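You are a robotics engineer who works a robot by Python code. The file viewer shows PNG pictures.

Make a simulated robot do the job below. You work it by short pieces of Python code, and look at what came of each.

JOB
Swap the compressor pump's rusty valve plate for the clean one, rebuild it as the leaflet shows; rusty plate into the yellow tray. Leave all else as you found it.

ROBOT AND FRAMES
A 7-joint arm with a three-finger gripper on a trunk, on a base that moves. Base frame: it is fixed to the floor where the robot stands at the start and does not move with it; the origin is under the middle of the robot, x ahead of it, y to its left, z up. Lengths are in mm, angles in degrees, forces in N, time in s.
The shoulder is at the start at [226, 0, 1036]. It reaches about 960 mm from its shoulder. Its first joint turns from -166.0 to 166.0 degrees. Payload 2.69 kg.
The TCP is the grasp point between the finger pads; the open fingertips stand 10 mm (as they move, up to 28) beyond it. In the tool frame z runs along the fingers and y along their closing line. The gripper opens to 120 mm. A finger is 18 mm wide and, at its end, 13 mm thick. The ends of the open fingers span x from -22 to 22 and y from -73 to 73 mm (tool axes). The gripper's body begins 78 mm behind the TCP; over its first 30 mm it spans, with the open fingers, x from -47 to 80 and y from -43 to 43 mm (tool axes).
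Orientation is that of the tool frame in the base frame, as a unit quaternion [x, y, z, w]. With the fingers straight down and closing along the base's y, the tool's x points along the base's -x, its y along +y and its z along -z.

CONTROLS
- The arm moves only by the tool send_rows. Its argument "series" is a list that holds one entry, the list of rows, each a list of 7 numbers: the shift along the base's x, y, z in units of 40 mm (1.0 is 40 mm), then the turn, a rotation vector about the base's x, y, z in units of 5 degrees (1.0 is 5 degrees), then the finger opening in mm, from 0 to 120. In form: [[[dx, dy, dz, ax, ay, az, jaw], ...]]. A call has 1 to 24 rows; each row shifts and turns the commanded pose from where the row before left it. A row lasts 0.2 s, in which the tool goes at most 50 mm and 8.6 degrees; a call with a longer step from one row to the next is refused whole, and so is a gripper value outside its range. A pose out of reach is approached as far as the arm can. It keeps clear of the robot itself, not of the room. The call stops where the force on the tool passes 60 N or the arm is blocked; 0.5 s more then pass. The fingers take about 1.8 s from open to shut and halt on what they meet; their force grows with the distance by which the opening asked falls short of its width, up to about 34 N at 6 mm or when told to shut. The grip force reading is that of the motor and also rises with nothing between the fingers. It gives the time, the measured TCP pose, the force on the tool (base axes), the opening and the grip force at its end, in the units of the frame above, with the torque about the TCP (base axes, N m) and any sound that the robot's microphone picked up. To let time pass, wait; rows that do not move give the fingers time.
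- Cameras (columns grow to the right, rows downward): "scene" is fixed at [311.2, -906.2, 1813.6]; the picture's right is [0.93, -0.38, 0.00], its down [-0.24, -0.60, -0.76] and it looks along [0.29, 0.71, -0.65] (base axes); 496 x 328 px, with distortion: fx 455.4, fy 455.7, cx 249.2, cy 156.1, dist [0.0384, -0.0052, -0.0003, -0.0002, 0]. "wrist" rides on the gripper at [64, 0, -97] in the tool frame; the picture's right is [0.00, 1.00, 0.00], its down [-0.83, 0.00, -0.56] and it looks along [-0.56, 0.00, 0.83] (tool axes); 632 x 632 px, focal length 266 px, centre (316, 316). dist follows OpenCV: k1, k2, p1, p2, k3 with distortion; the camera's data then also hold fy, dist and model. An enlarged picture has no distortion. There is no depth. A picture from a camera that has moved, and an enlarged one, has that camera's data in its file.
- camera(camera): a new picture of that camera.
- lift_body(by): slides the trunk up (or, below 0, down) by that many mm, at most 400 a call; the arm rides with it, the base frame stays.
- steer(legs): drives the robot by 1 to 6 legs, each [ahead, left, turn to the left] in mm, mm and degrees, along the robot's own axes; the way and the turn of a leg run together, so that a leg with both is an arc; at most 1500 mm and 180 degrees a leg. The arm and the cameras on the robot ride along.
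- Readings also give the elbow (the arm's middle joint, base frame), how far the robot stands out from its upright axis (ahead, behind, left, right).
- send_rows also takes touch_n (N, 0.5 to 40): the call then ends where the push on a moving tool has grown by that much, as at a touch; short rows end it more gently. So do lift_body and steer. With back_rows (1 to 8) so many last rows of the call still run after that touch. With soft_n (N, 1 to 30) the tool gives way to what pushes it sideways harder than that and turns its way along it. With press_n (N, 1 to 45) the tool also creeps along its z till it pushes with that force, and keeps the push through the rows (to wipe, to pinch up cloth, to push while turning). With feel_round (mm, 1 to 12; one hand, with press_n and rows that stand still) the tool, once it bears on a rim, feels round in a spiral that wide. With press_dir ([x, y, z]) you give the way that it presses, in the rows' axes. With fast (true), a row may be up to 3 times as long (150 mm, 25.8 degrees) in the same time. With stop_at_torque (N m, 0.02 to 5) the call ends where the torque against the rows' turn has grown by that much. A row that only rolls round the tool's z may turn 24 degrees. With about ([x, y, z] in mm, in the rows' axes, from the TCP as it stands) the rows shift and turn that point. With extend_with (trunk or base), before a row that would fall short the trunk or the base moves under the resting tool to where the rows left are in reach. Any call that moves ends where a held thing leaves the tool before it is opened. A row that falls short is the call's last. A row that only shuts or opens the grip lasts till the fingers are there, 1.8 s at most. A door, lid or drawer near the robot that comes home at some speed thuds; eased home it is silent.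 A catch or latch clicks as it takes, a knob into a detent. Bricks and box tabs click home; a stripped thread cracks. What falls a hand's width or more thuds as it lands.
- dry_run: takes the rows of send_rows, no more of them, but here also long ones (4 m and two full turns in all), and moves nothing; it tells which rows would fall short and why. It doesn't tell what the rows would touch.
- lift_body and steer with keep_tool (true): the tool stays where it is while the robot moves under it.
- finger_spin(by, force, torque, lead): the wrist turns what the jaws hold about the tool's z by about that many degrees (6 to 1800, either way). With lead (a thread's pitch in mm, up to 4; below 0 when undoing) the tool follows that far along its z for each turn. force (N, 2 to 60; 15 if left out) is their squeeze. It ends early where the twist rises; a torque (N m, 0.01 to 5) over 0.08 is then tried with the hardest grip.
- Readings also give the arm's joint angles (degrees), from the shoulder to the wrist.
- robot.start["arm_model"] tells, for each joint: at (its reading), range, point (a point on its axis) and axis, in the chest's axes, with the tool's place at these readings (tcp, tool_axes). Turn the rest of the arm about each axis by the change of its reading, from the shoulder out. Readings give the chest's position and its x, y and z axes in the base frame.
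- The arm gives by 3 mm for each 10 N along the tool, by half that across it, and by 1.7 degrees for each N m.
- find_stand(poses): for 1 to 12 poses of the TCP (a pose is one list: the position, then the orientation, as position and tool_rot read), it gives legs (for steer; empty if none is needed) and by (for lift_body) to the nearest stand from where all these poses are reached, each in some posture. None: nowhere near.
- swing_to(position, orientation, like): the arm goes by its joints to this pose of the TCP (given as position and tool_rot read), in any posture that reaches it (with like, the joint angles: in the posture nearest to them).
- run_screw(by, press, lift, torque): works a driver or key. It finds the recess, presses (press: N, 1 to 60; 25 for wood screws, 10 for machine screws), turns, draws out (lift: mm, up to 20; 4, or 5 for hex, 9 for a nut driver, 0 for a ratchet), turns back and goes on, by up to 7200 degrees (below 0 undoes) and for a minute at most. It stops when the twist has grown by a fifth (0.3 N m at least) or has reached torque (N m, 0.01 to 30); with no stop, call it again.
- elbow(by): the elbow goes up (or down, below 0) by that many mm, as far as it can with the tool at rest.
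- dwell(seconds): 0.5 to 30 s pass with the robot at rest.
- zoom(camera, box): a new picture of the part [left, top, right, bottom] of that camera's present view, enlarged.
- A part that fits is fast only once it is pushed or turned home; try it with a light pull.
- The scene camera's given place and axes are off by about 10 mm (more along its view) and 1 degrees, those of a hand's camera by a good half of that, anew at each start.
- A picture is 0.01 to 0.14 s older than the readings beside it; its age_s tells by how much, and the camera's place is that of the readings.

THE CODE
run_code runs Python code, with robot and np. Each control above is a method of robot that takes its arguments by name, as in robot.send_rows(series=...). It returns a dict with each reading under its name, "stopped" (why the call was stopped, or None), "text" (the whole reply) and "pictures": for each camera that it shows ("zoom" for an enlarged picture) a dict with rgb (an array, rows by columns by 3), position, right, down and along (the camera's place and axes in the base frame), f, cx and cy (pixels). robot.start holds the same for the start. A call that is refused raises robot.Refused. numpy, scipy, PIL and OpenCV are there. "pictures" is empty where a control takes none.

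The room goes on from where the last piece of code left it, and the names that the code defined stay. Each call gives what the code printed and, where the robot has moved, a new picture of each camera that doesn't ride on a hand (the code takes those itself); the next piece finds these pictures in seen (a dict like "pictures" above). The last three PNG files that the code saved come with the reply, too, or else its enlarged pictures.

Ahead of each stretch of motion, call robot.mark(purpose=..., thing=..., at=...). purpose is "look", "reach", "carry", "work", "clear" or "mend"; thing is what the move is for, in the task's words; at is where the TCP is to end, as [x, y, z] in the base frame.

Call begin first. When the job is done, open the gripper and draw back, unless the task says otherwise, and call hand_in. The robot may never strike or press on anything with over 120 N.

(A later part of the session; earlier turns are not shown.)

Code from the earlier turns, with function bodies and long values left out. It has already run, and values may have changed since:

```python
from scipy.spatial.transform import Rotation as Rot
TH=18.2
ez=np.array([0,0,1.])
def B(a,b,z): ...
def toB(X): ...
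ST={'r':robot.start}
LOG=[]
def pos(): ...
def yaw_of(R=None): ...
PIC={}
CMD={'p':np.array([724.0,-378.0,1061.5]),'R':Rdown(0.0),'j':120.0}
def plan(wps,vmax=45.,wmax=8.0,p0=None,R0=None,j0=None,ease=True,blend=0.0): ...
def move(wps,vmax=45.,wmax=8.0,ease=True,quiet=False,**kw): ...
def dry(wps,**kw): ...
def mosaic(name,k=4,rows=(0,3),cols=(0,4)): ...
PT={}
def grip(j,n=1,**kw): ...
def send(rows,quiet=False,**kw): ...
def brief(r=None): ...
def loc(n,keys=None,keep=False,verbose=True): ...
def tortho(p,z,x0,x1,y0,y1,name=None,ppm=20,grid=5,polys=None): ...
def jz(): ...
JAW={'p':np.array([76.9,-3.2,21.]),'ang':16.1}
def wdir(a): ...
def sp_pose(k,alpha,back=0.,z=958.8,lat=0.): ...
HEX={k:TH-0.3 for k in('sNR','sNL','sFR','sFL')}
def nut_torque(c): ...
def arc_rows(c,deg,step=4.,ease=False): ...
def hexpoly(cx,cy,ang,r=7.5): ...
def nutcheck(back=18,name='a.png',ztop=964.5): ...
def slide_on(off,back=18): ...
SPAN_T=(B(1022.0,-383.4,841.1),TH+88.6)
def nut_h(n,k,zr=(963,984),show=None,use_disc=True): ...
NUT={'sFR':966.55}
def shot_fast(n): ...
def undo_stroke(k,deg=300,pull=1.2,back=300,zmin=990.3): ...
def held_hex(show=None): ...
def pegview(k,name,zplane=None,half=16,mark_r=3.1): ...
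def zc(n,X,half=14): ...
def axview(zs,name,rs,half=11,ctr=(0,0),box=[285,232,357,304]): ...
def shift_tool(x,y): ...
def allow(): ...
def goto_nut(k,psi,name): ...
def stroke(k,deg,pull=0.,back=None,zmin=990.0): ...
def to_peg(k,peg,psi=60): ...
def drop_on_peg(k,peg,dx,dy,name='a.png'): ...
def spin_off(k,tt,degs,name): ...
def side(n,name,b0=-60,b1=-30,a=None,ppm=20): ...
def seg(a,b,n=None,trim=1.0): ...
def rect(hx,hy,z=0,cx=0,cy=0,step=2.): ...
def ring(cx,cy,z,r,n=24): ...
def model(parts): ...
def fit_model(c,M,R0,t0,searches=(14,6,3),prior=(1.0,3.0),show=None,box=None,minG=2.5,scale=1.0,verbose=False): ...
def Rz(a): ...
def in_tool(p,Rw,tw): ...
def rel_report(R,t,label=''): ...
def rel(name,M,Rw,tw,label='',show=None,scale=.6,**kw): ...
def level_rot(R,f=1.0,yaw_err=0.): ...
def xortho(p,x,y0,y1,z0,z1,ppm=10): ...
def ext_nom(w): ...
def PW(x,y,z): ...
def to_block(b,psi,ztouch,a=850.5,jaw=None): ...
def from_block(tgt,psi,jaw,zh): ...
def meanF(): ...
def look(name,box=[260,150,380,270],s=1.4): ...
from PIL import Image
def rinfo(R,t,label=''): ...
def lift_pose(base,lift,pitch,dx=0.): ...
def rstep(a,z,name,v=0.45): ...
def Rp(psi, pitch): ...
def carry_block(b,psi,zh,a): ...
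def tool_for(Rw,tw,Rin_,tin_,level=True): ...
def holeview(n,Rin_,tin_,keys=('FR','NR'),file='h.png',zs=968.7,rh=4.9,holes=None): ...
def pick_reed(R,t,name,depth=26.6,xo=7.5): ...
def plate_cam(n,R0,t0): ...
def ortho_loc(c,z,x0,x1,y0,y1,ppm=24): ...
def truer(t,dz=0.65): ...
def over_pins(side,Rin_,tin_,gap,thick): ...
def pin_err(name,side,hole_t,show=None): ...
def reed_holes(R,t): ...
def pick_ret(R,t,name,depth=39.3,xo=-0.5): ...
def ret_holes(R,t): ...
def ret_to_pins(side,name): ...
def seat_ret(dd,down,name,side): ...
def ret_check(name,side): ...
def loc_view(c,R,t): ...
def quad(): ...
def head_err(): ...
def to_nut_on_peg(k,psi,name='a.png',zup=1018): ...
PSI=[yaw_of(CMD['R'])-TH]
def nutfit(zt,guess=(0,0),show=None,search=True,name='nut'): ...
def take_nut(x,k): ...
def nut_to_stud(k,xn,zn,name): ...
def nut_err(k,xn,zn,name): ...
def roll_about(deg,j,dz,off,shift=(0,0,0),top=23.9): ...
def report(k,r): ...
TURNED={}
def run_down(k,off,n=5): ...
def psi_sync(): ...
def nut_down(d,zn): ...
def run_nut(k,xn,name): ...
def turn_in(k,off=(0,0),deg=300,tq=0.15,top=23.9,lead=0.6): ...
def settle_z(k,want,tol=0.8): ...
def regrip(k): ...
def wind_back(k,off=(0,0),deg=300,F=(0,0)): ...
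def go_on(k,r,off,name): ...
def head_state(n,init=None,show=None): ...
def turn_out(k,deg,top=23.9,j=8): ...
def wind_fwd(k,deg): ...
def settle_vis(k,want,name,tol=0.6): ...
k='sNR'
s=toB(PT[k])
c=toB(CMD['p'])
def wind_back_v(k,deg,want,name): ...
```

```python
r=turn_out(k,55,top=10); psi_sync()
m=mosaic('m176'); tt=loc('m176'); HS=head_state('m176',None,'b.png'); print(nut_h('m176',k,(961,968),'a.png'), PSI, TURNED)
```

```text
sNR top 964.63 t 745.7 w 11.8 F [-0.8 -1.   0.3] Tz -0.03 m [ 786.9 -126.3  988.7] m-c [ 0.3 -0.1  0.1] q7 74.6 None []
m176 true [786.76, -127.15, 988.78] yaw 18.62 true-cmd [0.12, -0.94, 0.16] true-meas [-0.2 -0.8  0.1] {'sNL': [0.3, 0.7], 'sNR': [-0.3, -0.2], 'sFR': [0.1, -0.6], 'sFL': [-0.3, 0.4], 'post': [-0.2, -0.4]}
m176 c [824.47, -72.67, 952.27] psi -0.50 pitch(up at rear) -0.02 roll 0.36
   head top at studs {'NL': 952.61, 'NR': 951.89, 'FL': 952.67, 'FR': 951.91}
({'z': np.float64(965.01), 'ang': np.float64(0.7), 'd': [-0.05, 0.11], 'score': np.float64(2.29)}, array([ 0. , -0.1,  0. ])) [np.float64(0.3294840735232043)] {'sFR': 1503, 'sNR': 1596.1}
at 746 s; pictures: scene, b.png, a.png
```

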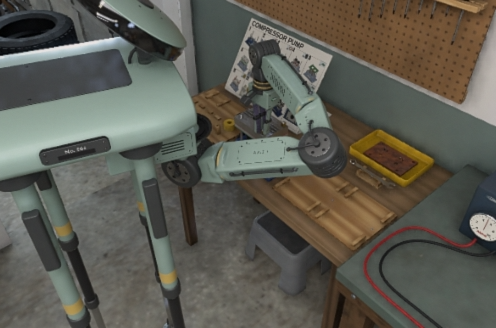

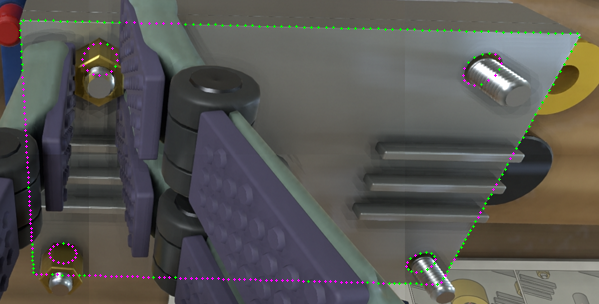

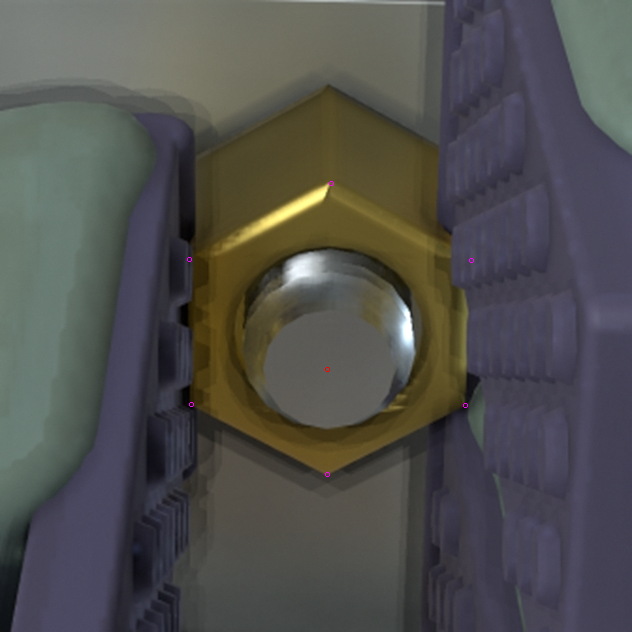

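```python
HEX['sNR']=0.7
robot.mark(purpose='clear',thing='near right nut',at=(CMD['p']+30*ez).tolist())
grip(22,quiet=True)
k='sFL'; z=to_nut_on_peg(k,120,'b.png')
x=nutfit(pos()[2]-815.0,show='b.png')
```

```text
t 750.5 B [781.8 303.  848.5] yaw 138.42 tilt 0.11 -0.23 F(B) [-0.4  0.1  0. ] T [0.01, 0.02, -0.02] w 22.3 gf 0.0 stop None
    meas-cmd(B) [ 0.1 -0.5  0.5] cmdB [781.7 303.5 848. ] q [-30.1, 94.7, -87.7, 91.9, 94.9, -92.4, -16.2] elb [ 832.4  -51.9 1067.9]
nut at tool -0.28 0.84 turned -0.1 score 0.96
at 750 s; pictures: scene, b.png
```

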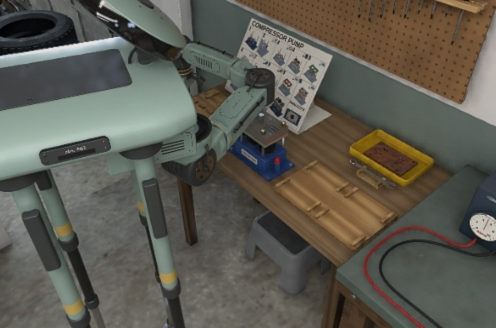

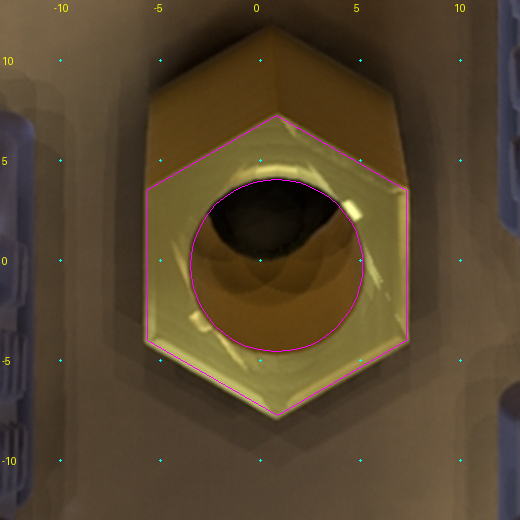

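```python
xn,zn=take_nut(x,k); psi_sync(); print(zn,PSI)
Image.open('a.png').save('c.png'); ONSTUD=[]
if 11.5<ST['r']['grip_width']<14.2:
    d,dm=nut_to_stud(k,xn,zn,'m177')
```

```text
t 752.7 B [781.  303.3 835.8] yaw 138.42 tilt 0.09 -0.07 F(B) [-0.8  0.2  0.3] T [-0.02, -0.01, 0.01] w 12.9 gf 19.8 stop None
    ['mean force: [0.21, -0.28, -0.05]']
t 753.8 B [782.  303.3 857.9] yaw 138.42 tilt 0.09 -0.07 F(B) [-0.7 -0.4 -0.2] T [0.02, -0.02, 0.0] w 12.9 gf 19.8 stop None
held at tool 0.23 0.36 turned -0.1 score 0.91
20.799999999999955 [np.float64(120.00000000000001)]
t 757.6 B [ 861.5  -10.1 1003.5] yaw -115.73 tilt 0.14 -0.08 F(B) [-0.5 -0.  -0.1] T [0.02, -0.03, 0.01] w 12.9 gf 20.1 stop None
    meas-cmd(B) [-0.3 -2.2  0. ] cmdB [ 861.8   -7.9 1003.5] q [20.5, 106.8, -68.3, 114.3, 114.6, -101.8, -144.7] elb [ 779.2 -352.6 1150.3]
m177 true [861.71, -9.7, 1003.79] yaw -115.80 true-cmd [-0.09, -1.85, 0.29] true-meas [0.3 0.4 0.3] {'post': [-0.2, -0.3]}
stud top from nut bottom (tool): seen [ 2.1 -0.4  2.4] by readings [ 2.6 -0.5  2. ]
at 758 s; pictures: scene, c.png, a.png
```

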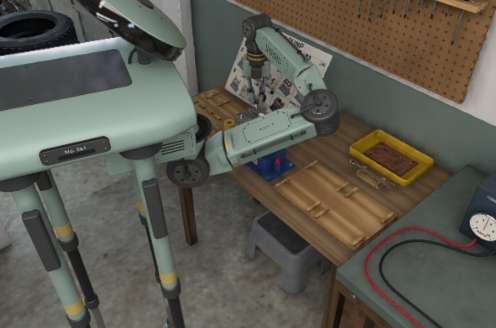

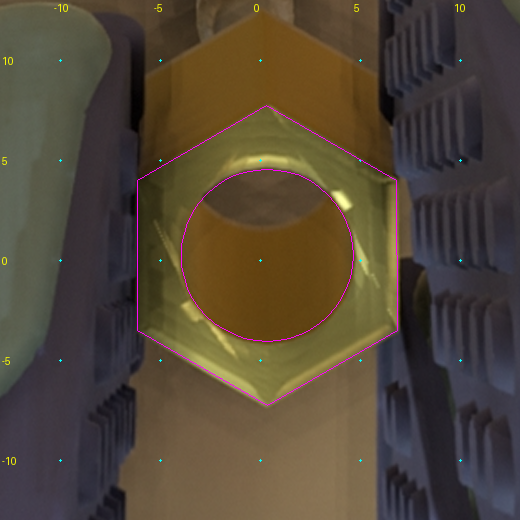

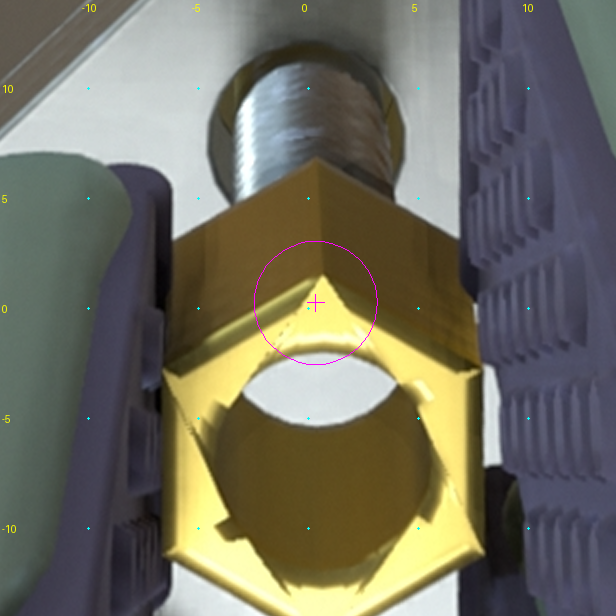

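```python
def start_nut(k,d,xn,zn):
    r=nut_down(d,zn)
    if not r['stopped'] or pos()[2]-zn>972.5:
        if r['stopped']:
            p=CMD['p'].copy(); p[2]=970.3+zn-4.5; r=move([(p,None,None,2.2)],ease=False,touch_n=5); print('nut top about',pos()[2]-zn)
    x=nutfit(zn,xn[:2],show='b.png')
    return r['stopped'] and pos()[2]-zn<972.5, x
def four_strokes(k,x,name):
    NUT[k]=970.0; TURNED[k]=0
    robot.mark(purpose='work',thing='nut (run it down)',at=(PT[k]*[1,1,0]+990*ez).tolist())
    F=np.array(ST['r']['wrist_force']); move([(CMD['p']+[F[0]*.3,F[1]*.3,-0.7],None,None)],ease=False,quiet=True)
    r=turn_in(k,off=x[:2],lead=0.8)
    for i in range(3):
        if r['stopped'] or not(11.5<r['grip_width']<14.2) or np.linalg.norm(r['wrist_force'])>9: break
        if not wind_back_v(k,300,max(990.2,NUT[k]+22.5),name): break
        r=turn_in(k,deg=300)
    psi_sync(); m=mosaic(name); tt=loc(name); print(nut_h(name,k,(962,970),'a.png'),PSI,TURNED)
ok,x=start_nut(k,d,xn,zn)
if ok: four_strokes(k,x,'m178')
```

```text
t 760.0 B [864.   -6.7 990.2] yaw -115.89 tilt 0.03 -0.11 F(B) [ 0.3 -0.8  1.2] T [-0.01, -0.02, 0.04] w 11.9 gf 19.9 stop stopped in row 8: the force on the tool changed by as much as was asked; the commanded pose now lies on the row's line, as far along as the tool got
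    meas-cmd(B) [ 1.3 -0.2  0. ] cmdB [862.7  -6.5 990.2] q [20.3, 105.5, -69.5, 115.4, 113.0, -101.1, -144.0] elb [ 781.  -350.4 1141.5]
nut top about 969.4000000000001
nut at tool -0.46 0.76 turned -1.3 score 0.93
sFL top 968.96 t 763.7 w 11.9 F [1.9 1.6 2.6] Tz 0.03 m [862.9  -9.1 987.8] m-c [ 0.8 -1.7 -0.9] q7 152.9 None []
   settle: dz -2.08 lat [1.6 0.2]
   settle: dz -0.20 lat [-0.1  0.5]
sFL top 967.92 t 773.0 w 11.8 F [-2.1  1.4 -6.7] Tz 0.01 m [863.1  -9.  989.8] m-c [-0.7 -2.2 -2.8] q7 152.1 None []
   settle: dz 3.15 lat [1. 0.]
   settle: dz -0.91 lat [-1. -0.]
sFL top 966.88 t 783.5 w 12.0 F [-0.7 -2.5 -0.1] Tz 0.02 m [864.2  -8.  987.2] m-c [ 0.9 -1.6 -2.3] q7 152.2 None []
   settle: dz 1.59 lat [ 0.3 -0.4]
   settle: dz -0.01 lat [ 0.2 -0.4]
sFL top 965.83 t 792.4 w 11.9 F [-1.5  2.4  0.2] Tz -0.01 m [863.9  -7.3 988.9] m-c [ 0.8 -0.3 -0.4] q7 152.2 None []
m178 true [862.82, -8.2, 989.04] yaw -55.56 true-cmd [-0.34, -1.17, -0.21] true-meas [-1.1 -0.9  0.1] {'sNL': [0.2, 0.0], 'sFR': [-0.4, 0.3], 'sFL': [0.1, -0.2]}
({'z': np.float64(966.0), 'ang': np.float64(46.7), 'd': [-0.04, 0.31], 'score': np.float64(2.26)}, array([-0.2, -0. ,  0. ])) [np.float64(-74.0)] {'sFR': 1503, 'sNR': 1596.1, 'sFL': 1200}
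at 792 s; pictures: scene, b.png, a.png
```

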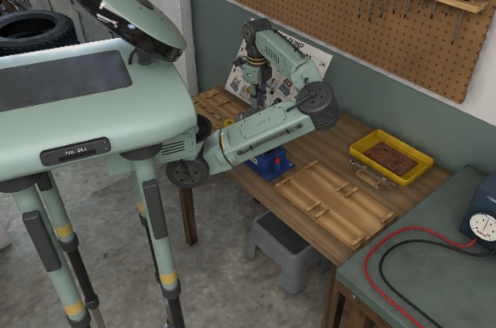

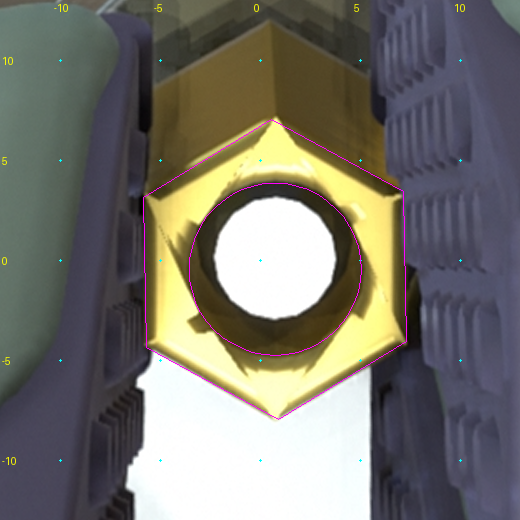

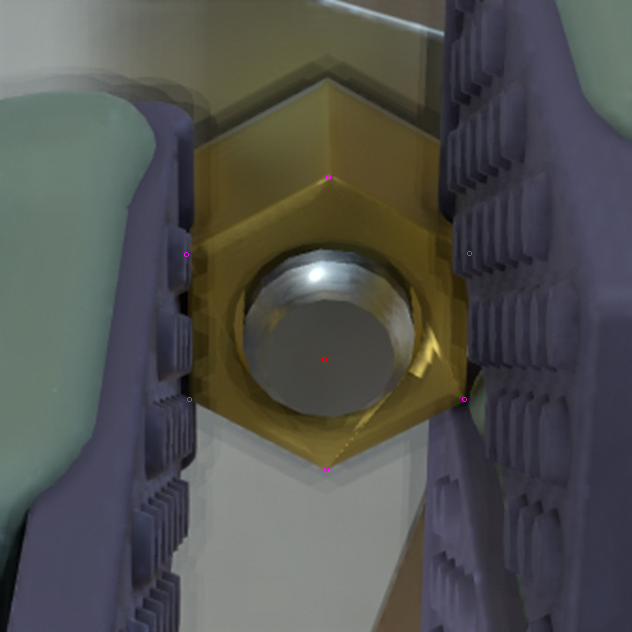

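```python
NUT[k]=965.4
if wind_back_v(k,300,989.8,'m179'):
    r=turn_in(k,deg=288,top=12.6,tq=0.09)
psi_sync(); m=mosaic('m180'); tt=loc('m180'); HS=head_state('m180',None,'b.png'); print(nut_h('m180',k,(961,968),'a.png'), PSI, TURNED)
```

```text
settle: dz 1.55 lat [0.5 0.4]
   settle: dz 0.44 lat [-0.2 -0. ]
sFL top 964.52 t 803.2 w 11.9 F [-0.6 -0.8  0.8] Tz -0.05 m [863.8  -9.3 987.4] m-c [0. 0. 0.] q7 109.8 stopped in row 22: the torque grew by the amount asked; the commanded pose is now the measured one []
m180 true [863.34, -8.7, 988.33] yaw -12.88 true-cmd [-0.48, 0.57, 0.93] true-meas [-0.5  0.6  0.9] {'sFR': [-0.4, -0.3], 'sFL': [0.3, 0.2]}
m180 c [824.2, -73.15, 952.04] psi -0.41 pitch(up at rear) 0.11 roll -0.33
   head top at studs {'NL': 951.64, 'NR': 952.22, 'FL': 951.74, 'FR': 952.55}
({'z': np.float64(964.92), 'ang': np.float64(29.4), 'd': [0.07, -0.01], 'score': np.float64(1.98)}, array([-0.2, -0. ,  0. ])) [np.float64(-30.943846959903848)] {'sFR': 1503, 'sNR': 1596.1, 'sFL': 1453.8}
at 803 s; pictures: scene, b.png, a.png
```

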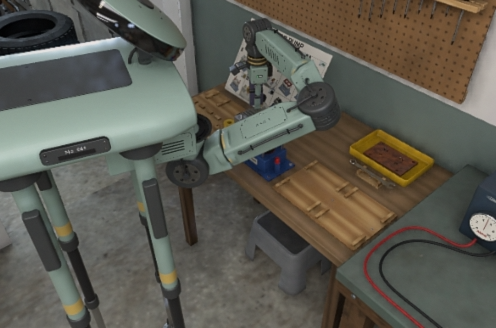

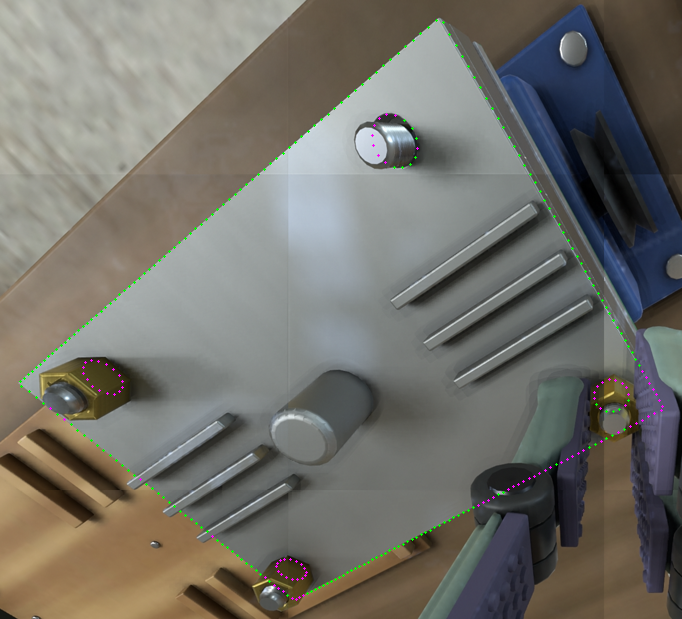

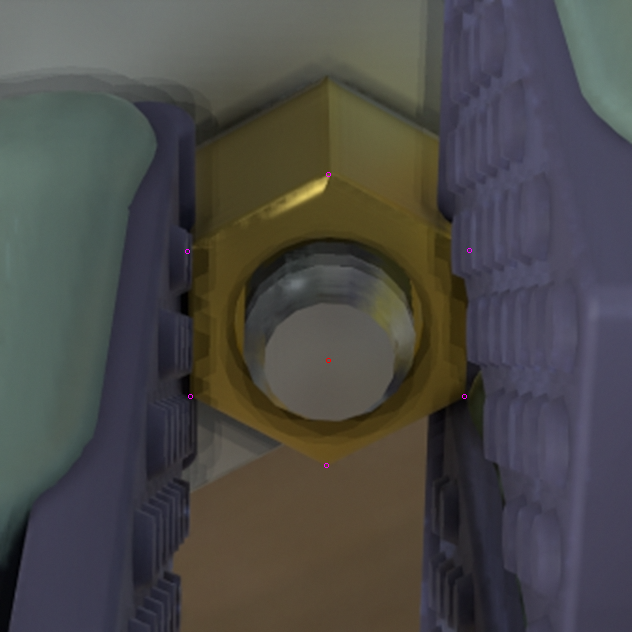

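```python
HEX['sFL']=29.4
robot.mark(purpose='clear',thing='far left nut',at=(CMD['p']+30*ez).tolist())
grip(22,quiet=True)
k='sNL'; z=to_nut_on_peg(k,120,'b.png')
x=nutfit(pos()[2]-815.0,show='b.png')
if abs(x[2])<15 and np.abs(x[:2]).max()<4:
    xn,zn=take_nut(x,k); psi_sync(); print(zn,PSI); Image.open('a.png').save('c.png')
    if 11.5<ST['r']['grip_width']<14.2: d,dm=nut_to_stud(k,xn,zn,'m181')
```

```text
t 808.7 B [782.4 352.  849.1] yaw 138.63 tilt 0.27 -0.22 F(B) [ 0.5 -0.8 -0.1] T [0.0, -0.03, -0.03] w 22.5 gf 0.1 stop None
    meas-cmd(B) [ 0.3 -1.   1.1] cmdB [782.1 353.  848. ] q [-38.2, 92.7, -86.1, 81.3, 91.9, -94.5, -18.9] elb [ 818.8   -7.3 1058.2]
nut at tool 1.09 -0.87 turned 0.8 score 1.00
t 810.5 B [782.9 352.7 837.1] yaw 138.63 tilt 0.27 -0.22 F(B) [ 0.1 -0.7  0.8] T [0.01, 0.02, 0.01] w 13.0 gf 24.6 stop None
    ['mean force: [0.45, 0.14, 0.0]']
t 811.6 B [781.6 354.3 858.8] yaw 138.63 tilt 0.27 -0.22 F(B) [0.5 0.4 0.4] T [-0.02, 0.02, 0.03] w 13.0 gf 20.4 stop None
held at tool 1.12 0.27 turned -0.4 score 0.87
22.100000000000023 [np.float64(119.99999999999996)]
t 815.7 B [ 784.5  -18.  1005. ] yaw -107.41 tilt -0.04 0.11 F(B) [ 0.1 -0.1  0.2] T [-0.01, -0.02, 0.01] w 13.0 gf 20.8 stop None
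    meas-cmd(B) [-0.6  1.2  0.2] cmdB [ 785.1  -19.2 1004.8] q [24.0, 106.0, -61.3, 126.8, 120.5, -101.8, -142.4] elb [ 764.  -368.3 1150. ]
m181 true [784.14, -18.76, 1005.56] yaw -107.55 true-cmd [-1.0, 0.43, 0.76] true-meas [-0.4 -0.7  0.6] {'sFR': [-0.2, 0.2], 'post': [0.1, -0.1]}
stud top from nut bottom (tool): seen [0.8 2.1 2.9] by readings [0.1 2.2 2.3]
at 816 s; pictures: scene, b.png, c.png, a.png
```

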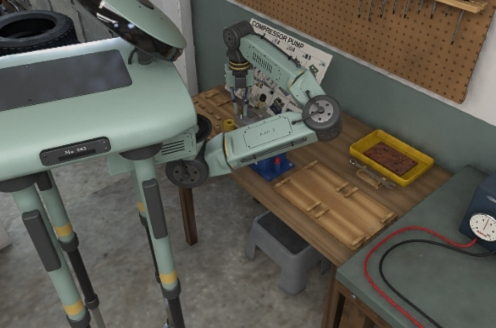

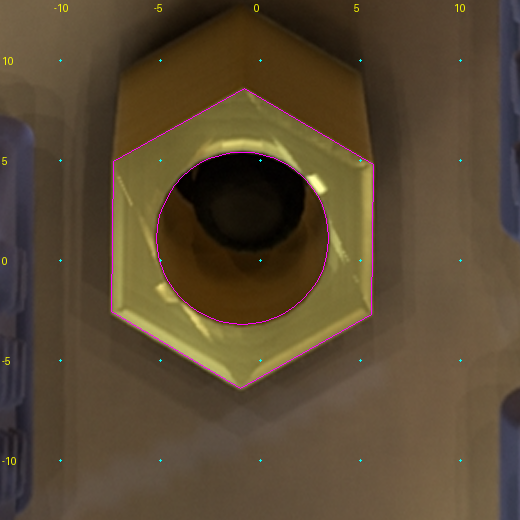

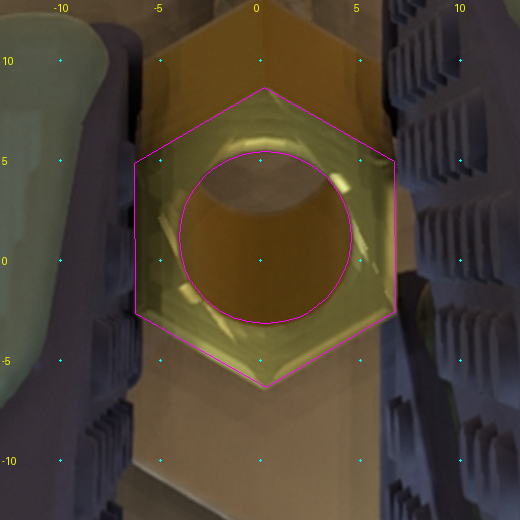

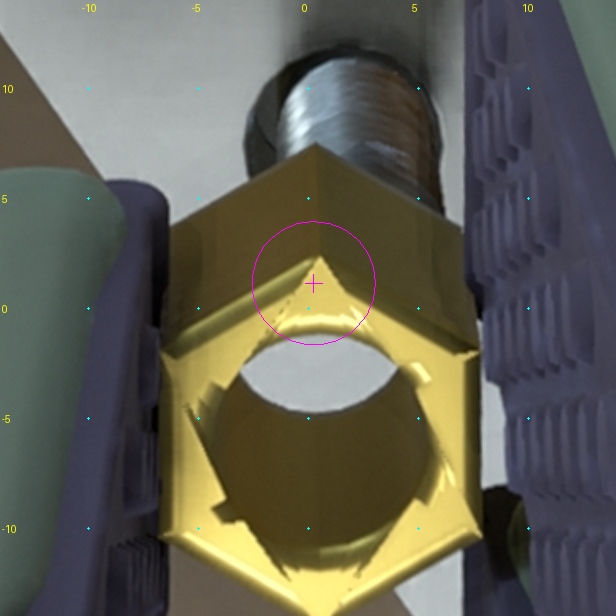

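```python
EZ=[0.5]
def wind_back_v(k,deg,want,name,off=(0,0)):
    F=ST['r']['wrist_force']; sh=CMD['R'].apply([off[0],off[1],0])+[F[0]*.2,F[1]*.2,0]
    r=send([[0,0,0,0,0,0,20.]]+roll_about(deg,20,want-EZ[0]-CMD['p'][2],(0,0),sh),quiet=True); PSI[0]+=deg
    settle_vis(k,want,name,tol=0.6 if NUT[k]<966.3 else 1.3); EZ[0]=0.5*EZ[0]+0.5*(pos()[2]-CMD['p'][2]); r=grip(8,quiet=True)
    ok=(11.5<r['grip_width']<14.2) and np.linalg.norm(r['wrist_force'])<8
    if not ok: brief()
    return ok
def four_strokes(k,x,name):
    NUT[k]=970.0; TURNED[k]=0
    robot.mark(purpose='work',thing='nut (run it down)',at=(PT[k]*[1,1,0]+990*ez).tolist())
    F=np.array(ST['r']['wrist_force']); move([(CMD['p']+[F[0]*.3,F[1]*.3,-0.5],None,None)],ease=False,quiet=True)
    r=turn_in(k,off=x[:2],lead=0.8)
    for i in range(3):
        if r['stopped'] or not(11.5<r['grip_width']<14.2) or np.linalg.norm(r['wrist_force'])>9: break
        if not wind_back_v(k,300,max(990.4,NUT[k]+23),name,off=(x[0],0) if i==0 else (0,0)): break
        r=turn_in(k,deg=300)
    psi_sync(); m=mosaic(name); tt=loc(name); print(nut_h(name,k,(962,970),'a.png'),PSI,TURNED)
ok,x=start_nut(k,d,xn,zn)
if ok: four_strokes(k,x,'m182')
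```

```text
t 818.0 B [787.  -19.3 989.8] yaw -107.66 tilt 0.00 0.00 F(B) [-0.3 -0.5  0.2] T [-0.02, -0.05, 0.0] w 13.0 gf 20.0 stop stopped in row 8: the force on the tool changed by as much as was asked; the commanded pose now lies on the row's line, as far along as the tool got
    meas-cmd(B) [0.  0.4 0. ] cmdB [786.9 -19.6 989.8] q [24.1, 104.6, -62.9, 127.9, 118.5, -101.2, -142.2] elb [ 767.6 -369.5 1142. ]
nut top about 967.6999999999999
nut at tool 1.17 0.31 turned 0.8 score 0.96
sNL top 968.96 t 821.5 w 13.0 F [ 4.3 -0.   1.2] Tz -0.01 m [788.  -19.2 989.8] m-c [0.1 1.  1.3] q7 152.8 None []
   settle: dz 0.12 lat [-0.4 -0.2]
sNL top 967.92 t 829.1 w 11.9 F [-2.9 -2.4  0. ] Tz 0.01 m [786.4 -17.6 991. ] m-c [-1.9  1.6  0.2] q7 153.0 None []
   settle: dz 0.79 lat [ 0.3 -0.5]
sNL top 966.88 t 837.2 w 11.9 F [-3.7 -2.4 -0.1] Tz 0.04 m [787.3 -19.9 990.2] m-c [-0.5 -0.2  0.5] q7 152.8 None []
   settle: dz 0.99 lat [0.3 1.1]
sNL top 965.83 t 845.1 w 12.3 F [-2.2  2.7  0.3] Tz 0.02 m [787.4 -19.6 990.4] m-c [0.4 0.5 1.3] q7 153.3 None []
m182 true [786.65, -19.17, 990.73] yaw -47.65 true-cmd [-0.36, 0.96, 1.67] true-meas [-0.7  0.4  0.3] {'sNL': [-0.1, -0.2]}
({'z': np.float64(965.63), 'ang': np.float64(55.1), 'd': [-0.15, -0.01], 'score': np.float64(2.21)}, array([0.1, 0. , 0. ])) [np.float64(-65.99999999999999)] {'sFR': 1503, 'sNR': 1596.1, 'sFL': 1453.8, 'sNL': 1200}
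at 845 s; pictures: scene, b.png, a.png
```

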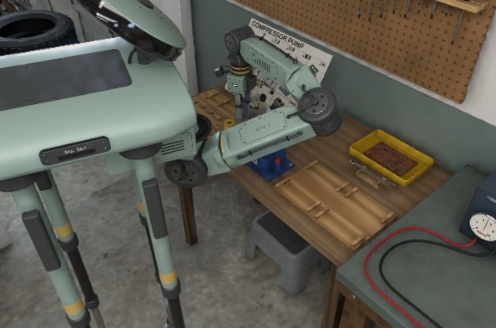

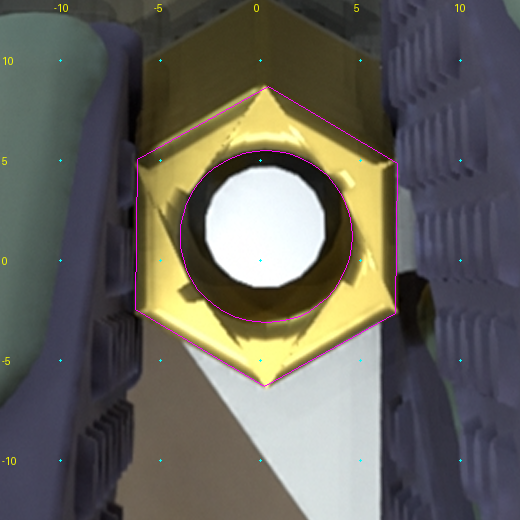

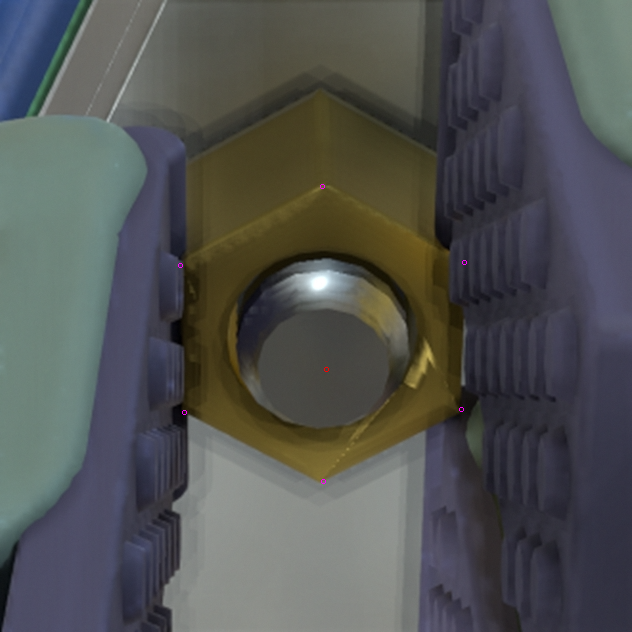

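```python
NUT[k]=965.4
if wind_back_v(k,300,989.8,'m183'):
    r=turn_in(k,deg=288,top=12.6,tq=0.09)
psi_sync(); m=mosaic('m184'); tt=loc('m184'); HS=head_state('m184',None,'b.png'); print(nut_h('m184',k,(961,968),'a.png'), PSI, TURNED)
```

```text
settle: dz 1.98 lat [ 0.7 -0.1]
   settle: dz 0.82 lat [-0.3  0.7]
sNL top 964.57 t 855.4 w 11.8 F [-0.4  1.3  0.7] Tz -0.04 m [787.1 -19.8 990. ] m-c [0. 0. 0.] q7 96.1 stopped in row 21: the torque grew by the amount asked; the commanded pose is now the measured one []
m184 true [787.13, -19.39, 989.43] yaw 10.74 true-cmd [0.04, 0.44, -0.57] true-meas [ 0.   0.4 -0.6] {'sNL': [-0.1, 0.1], 'sNR': [-0.4, -0.1], 'sFR': [0.7, -0.1], 'post': [0.2, -0.0]}
m184 c [823.99, -73.24, 952.53] psi -0.38 pitch(up at rear) 0.11 roll 0.06
   head top at studs {'NL': 952.5, 'NR': 952.35, 'FL': 952.67, 'FR': 952.6}
({'z': np.float64(965.19), 'ang': np.float64(51.8), 'd': [-0.28, -0.13], 'score': np.float64(2.23)}, array([0.1, 0.1, 0. ])) [np.float64(-7.531109325642268)] {'sFR': 1503, 'sNR': 1596.1, 'sFL': 1453.8, 'sNL': 1438.9}
at 855 s; pictures: scene, b.png, a.png
```

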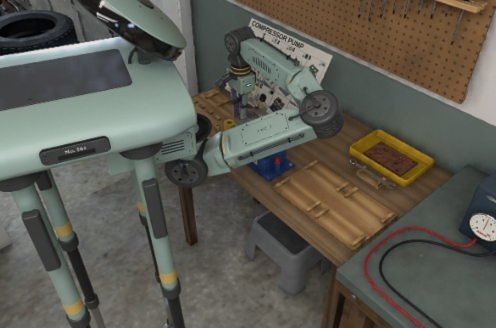

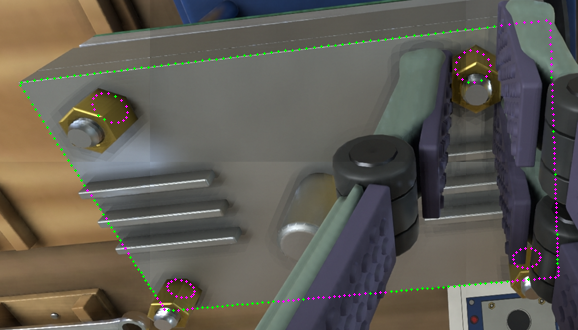

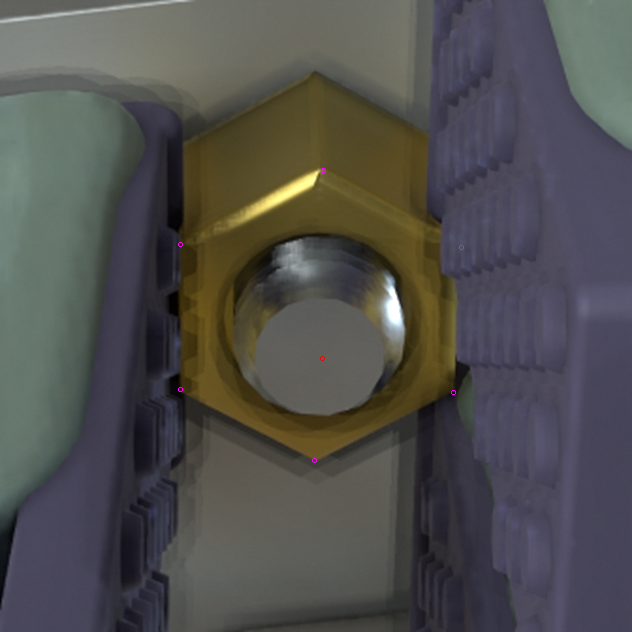

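```python
HEX['sNL']=52.2
robot.mark(purpose='clear',thing='near left nut',at=(CMD['p']+30*ez).tolist())
grip(22,quiet=True)
sp=toB(SPAN_T[0]); print(sp,SPAN_T[1]-TH)
robot.mark(purpose='reach',thing='spanner',at=SPAN_T[0].tolist())
c=toB(CMD['p']); psi_sync(); y0=PSI[0]; f=lambda t: TH+y0+t*(88.9-y0)
wps=[(B(c[0],c[1],1004),f(.03),22,20),(B(c[0]+6,c[1]-8,1022),f(.1),24,20),(B(880,-200,1020),f(.5),26),(B(1005,-360,930),f(.93)),(B(sp[0],sp[1],885),f(1),None,36),(B(sp[0],sp[1],853),None,None,14)]
dry(wps); move(wps); PSI[0]=88.9
m=mosaic('m185')
ims=[]
for n in('m14','m185'):
    p=PIC[n]; zt=p['tcp'][2]-822.5
    tortho(p,zt,-30,100,-25,25,'t.png',7,10); ims.append(np.array(Image.open('t.png')))
Image.fromarray(np.hstack(ims)).save('t.png')
print(toB(PIC['m14']['tcp']),yaw_of(PIC['m14']['R'])-TH)
```

```text
[1022.  -383.4  841.1] 88.6
17 every row is in reach
t 859.9 B [1021.9 -386.1  852. ] yaw 107.15 tilt -0.07 0.09 F(B) [0.2 0.6 0. ] T [0.0, -0.01, 0.01] w 25.4 gf 0.1 stop None
    meas-cmd(B) [-0.1 -2.7 -1. ] cmdB [1022.  -383.4  853. ] q [47.3, 92.9, -85.6, 85.2, 92.6, -94.7, -69.0] elb [ 675.4 -475.7 1058.5]
[1023.5 -384.3  840.4] 89.61890060574834
at 860 s; pictures: scene, t.png
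```

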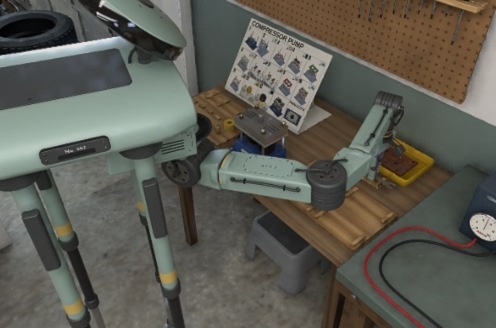

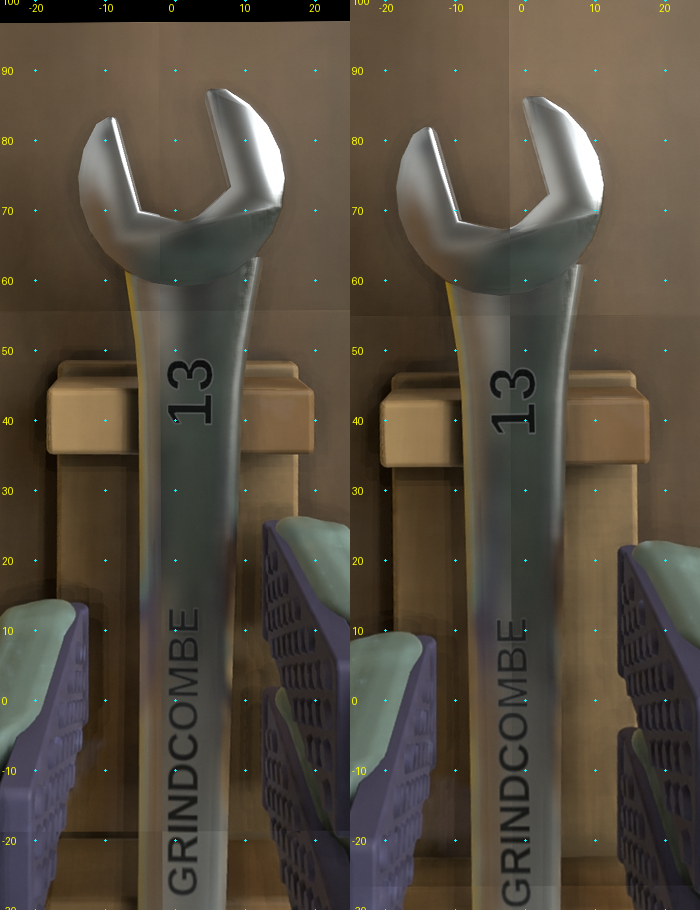

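```python
p=shift_tool(-1.2,-1.5); p[2]=841.3
move([(p,yaw_of(CMD['R'])+0.7,22,5)],ease=False,quiet=True); grip(0)
SPAN_T2=(CMD['p'].copy(),yaw_of(CMD['R']),pos()); m=mosaic('m186')
robot.mark(purpose='carry',thing='spanner (to the far right nut)',at=sp_pose('sFR',TH+204.7,18)[0].tolist())
move([(CMD['p']+24*ez,None,None,9)])
m=mosaic('m187'); ims=[]
for n in('m16','m187'):
    tortho(PIC[n],18,58,94,-20,16,'t.png',18,5,polys=[hexpoly(JAW['p'][0],JAW['p'][1],-JAW['ang'])]); ims.append(np.array(Image.open('t.png')))
Image.fromarray(np.hstack(ims)).save('t.png')
```

```text
t 861.9 B [1023.9 -381.2  840. ] yaw 108.39 tilt -0.09 -0.07 F(B) [ 0.5 -0.4  0.2] T [-0.02, 0.01, -0.02] w 13.2 gf 33.5 stop None
    ['mean force: [-0.25, -0.11, 0.16]']
    meas-cmd(B) [ 0.3  1.1 -1.3] cmdB [1023.5 -382.2  841.3] q [47.0, 91.9, -86.2, 85.4, 91.5, -94.1, -69.8] elb [ 677.1 -473.5 1050.8]
t 863.0 B [1023.3 -381.4  863.9] yaw 108.39 tilt -0.09 -0.07 F(B) [-0.3 -0.7 -0.6] T [0.01, -0.02, -0.02] w 13.2 gf 33.5 stop None
    meas-cmd(B) [-0.2  0.8 -1.4] cmdB [1023.5 -382.2  865.3] q [46.8, 94.8, -85.0, 84.7, 94.3, -95.5, -70.0] elb [ 675.3 -473.  1063.5]
at 863 s; pictures: scene, t.png
```

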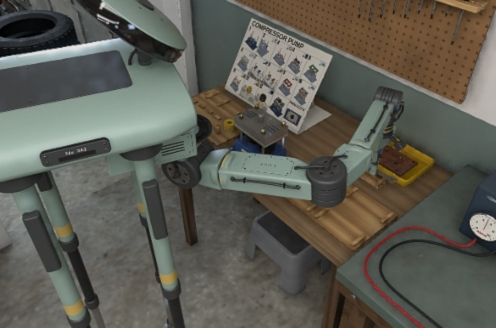

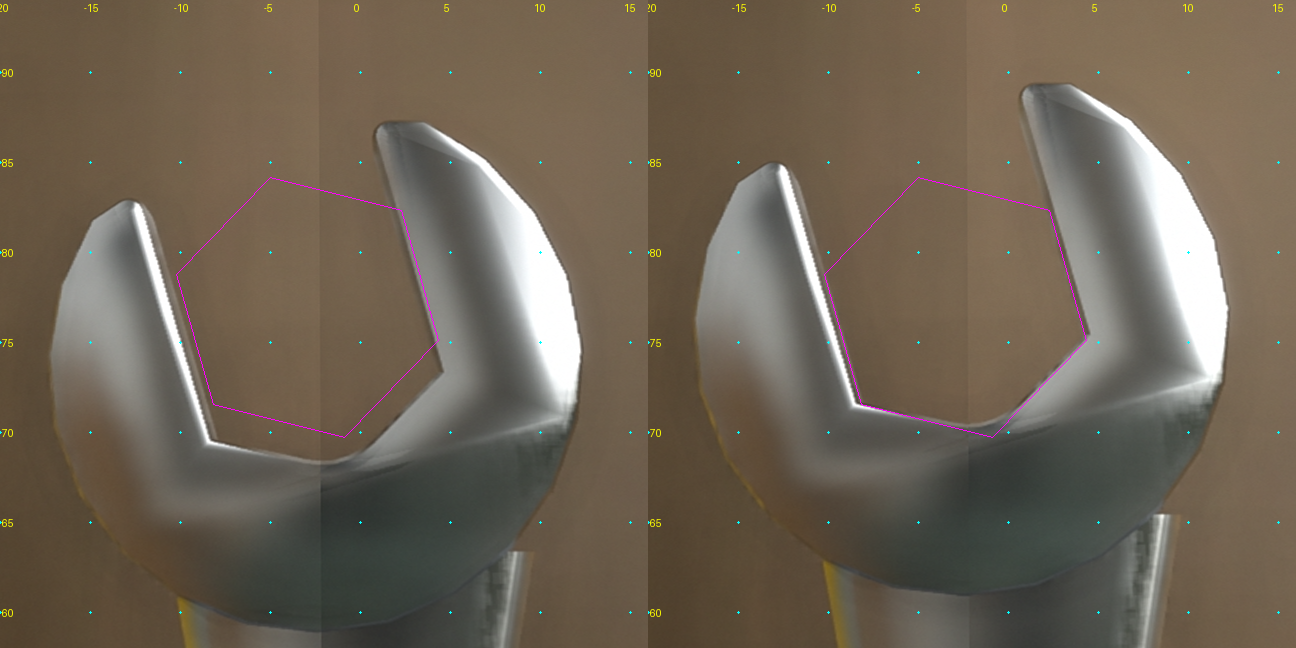

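```python
JAW['p']=np.array([79.0,-3.0,21.]); k='sFR'; AL={}
AL[k]=TH+204.7; p,y=sp_pose(k,AL[k],18); g=toB(p); print(g,y-TH)
wps=[(B(1015,-360,930),TH+82,None,36),(B(975,-190,1002),TH+28),(B(g[0],g[1],1002),y),(p,y,None,10)]
dry(wps); move(wps); PSI[0]=y-TH
zz=nutcheck(18)
```

```text
[ 956.3 -115.5  979.8] 8.79999999999998
15 every row is in reach
t 866.3 B [ 955.7 -114.   978.8] yaw 27.54 tilt -0.22 0.13 F(B) [0.4 0.6 0.1] T [-0.03, -0.06, -0.03] w 13.2 gf 34.0 stop None
    meas-cmd(B) [-0.6  1.5 -1. ] cmdB [ 956.3 -115.5  979.8] q [31.6, 110.4, -78.9, 103.5, 112.7, -95.4, 47.6] elb [ 736.  -396.2 1166. ]
at 866 s; pictures: scene, a.png
```

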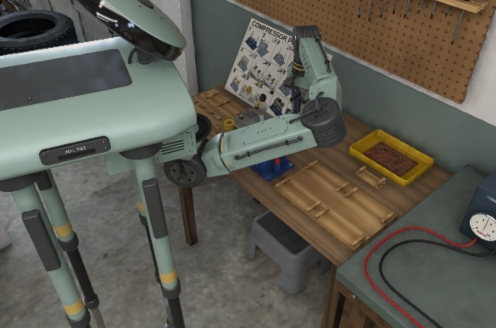

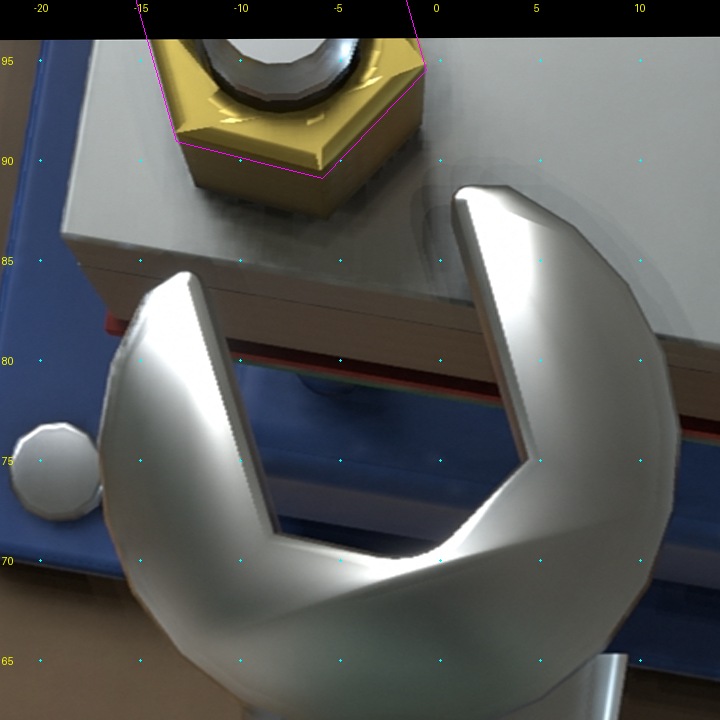

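```python
def tighten(k,target=1.1,maxdeg=85,first=12,slope=0.03):
    c=CMD['p']+CMD['R'].apply(JAW['p']); tot=0; T=0; hist=[(0,0)]
    robot.mark(purpose='work',thing='nut (tighten with the spanner)',at=(c+Rot.from_euler('z',-35,degrees=True).apply(CMD['p']-c)).tolist())
    while tot<maxdeg:
        dg=first if tot==0 else float(np.clip((target+0.05-T)/slope*0.75,2.5,16)); dg=min(dg,maxdeg-tot)
        r=send(arc_rows(c,-dg,3.3),quiet=True); tot+=dg; T=nut_torque(c)
        if len(hist)>1 and T>0.3: slope=max(0.025,(T-hist[-1][1])/dg)
        hist.append((tot,T)); print('  %.1f deg  %.2f N m'%(tot,T),'F',toB(r['wrist_force']),'w',r['grip_width'],r['stopped'],[l for l in r['text'].split('\n') if 'heard' in l or 'sound' in l])
        if T>=target or r['stopped']: break
    AL[k]-=tot; PSI[0]-=tot; return tot,T
robot.mark(purpose='reach',thing='far right nut (spanner on)',at=sp_pose(k,AL[k],0)[0].tolist())
r=slide_on((0.4,-0.1))
if not r['stopped']: print(tighten(k))
zz=nutcheck(0)
```

```text
t 867.5 B [ 940.3 -123.7  979.1] yaw 27.41 tilt 0.01 0.11 F(B) [-0.8  0.4 -0.6] T [0.02, 0.01, -0.03] w 13.2 gf 34.0 stop None
    meas-cmd(B) [ 0.7 -0.5 -0.7] cmdB [ 939.6 -123.2  979.8] q [34.5, 110.2, -77.3, 107.1, 113.2, -95.4, 48.7] elb [ 720.5 -408.5 1167.9]
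  12.0 deg  0.16 N m F [-0.   3.8 -1.7] w 13.2 None []
  28.0 deg  0.17 N m F [-1.8  3.6 -0.7] w 13.2 None []
  44.0 deg  0.33 N m F [ 2.7  3.4 -0.5] w 13.2 None []
  60.0 deg  0.58 N m F [ 3.4  4.3 -1.2] w 13.2 None []
  76.0 deg  0.88 N m F [ 8.   3.3 -1.3] w 13.2 None []
  84.0 deg  0.98 N m F [ 8.5  3.5 -0.8] w 13.2 None []
  85.0 deg  1.00 N m F [ 8.2  2.9 -0.8] w 13.2 None []
(85.0, np.float64(1.0001822392190964))
at 876 s; pictures: scene, a.png
```

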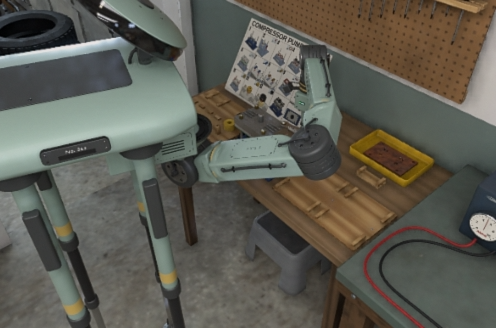

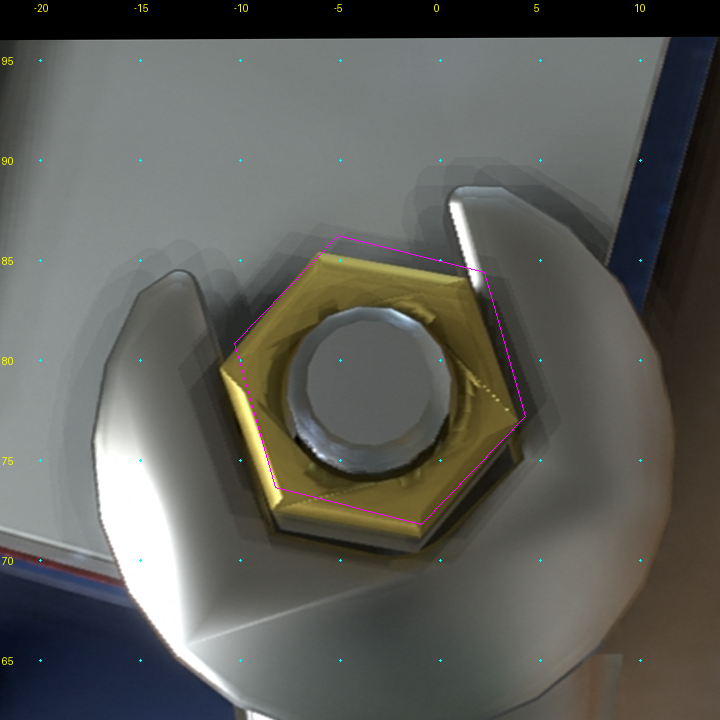

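```python
def spanner_next(k0,k1,psi1,unload=4.5,mid=None):
    c=CMD['p']+CMD['R'].apply(JAW['p'])
    robot.mark(purpose='clear',thing='nut (spanner off)',at=(CMD['p']-17*wdir(AL[k0])).tolist())
    send(arc_rows(c,unload,2.5),quiet=True); AL[k0]+=unload; PSI[0]+=unload; print('left on nut: %.2f'%nut_torque(c)); HEX[k0]=(AL[k0]-TH)%60
    p0=CMD['p']-17*wdir(AL[k0]); p1=p0.copy(); p1[2]=1014
    r=move([(p0,None,None,7)],ease=False,quiet=True)
    if np.linalg.norm(r['wrist_force'])>5: brief(); return None
    wps=[(p1,None,None,18)]
    if k1:
        AL[k1]=TH+psi1+180+JAW['ang']; p,y=sp_pose(k1,AL[k1],18); p2=p.copy(); p2[2]=1012
        n=max(1,int(np.ceil(abs(psi1-PSI[0])/100))); y0=PSI[0]
        for i in range(1,n+1): wps.append((p1+(p2-p1)*i/n+3*ez*(i<n),TH+y0+(psi1-y0)*i/n))
        wps.append((p,y,None,11)); robot.mark(purpose='reach',thing='nut (spanner on)',at=sp_pose(k1,AL[k1],0)[0].tolist())
        rows,_=plan(wps)
        t=robot.dry_run(series=[[[*((p-CMD['p'])/40),0,0,(psi1-PSI[0])/5,0]]])['text']; print(len(rows),t)
        move(wps); PSI[0]=psi1; return nutcheck(18)
    return wps
p,y=sp_pose('sNL',TH+352.2,18); print(toB(p),y-TH)
rows=[[*((p-CMD['p'])/40*0.25),0,0,(156.3-PSI[0])/5*0.25,0]]*4; print(robot.dry_run(series=[rows])['text'])
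```

```text
[695.8  13.  979.8] 156.29999999999998
every row is in reach
at 876 s; pictures: scene
```

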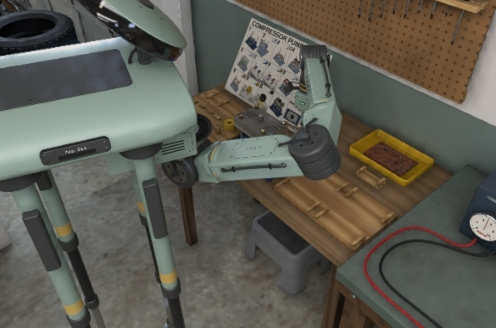

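```python
zz=spanner_next('sFR','sNL',156.3); print(HEX)
```

```text
left on nut: 0.04
35 every row is in reach
t 885.5 B [696.6  10.2 979.4] yaw 174.96 tilt 0.07 -0.15 F(B) [-0.  -0.1 -0.4] T [0.0, 0.01, 0.0] w 13.2 gf 33.0 stop None
    meas-cmd(B) [ 0.8 -2.8 -0.4] cmdB [695.8  13.  979.8] q [14.4, 102.4, -58.3, 138.3, 122.3, -100.6, -44.4] elb [ 803.3 -325.  1131.4]
{'sNR': 0.7, 'sNL': 52.2, 'sFR': 4.199999999999974, 'sFL': 29.4}
at 885 s; pictures: scene, a.png
```

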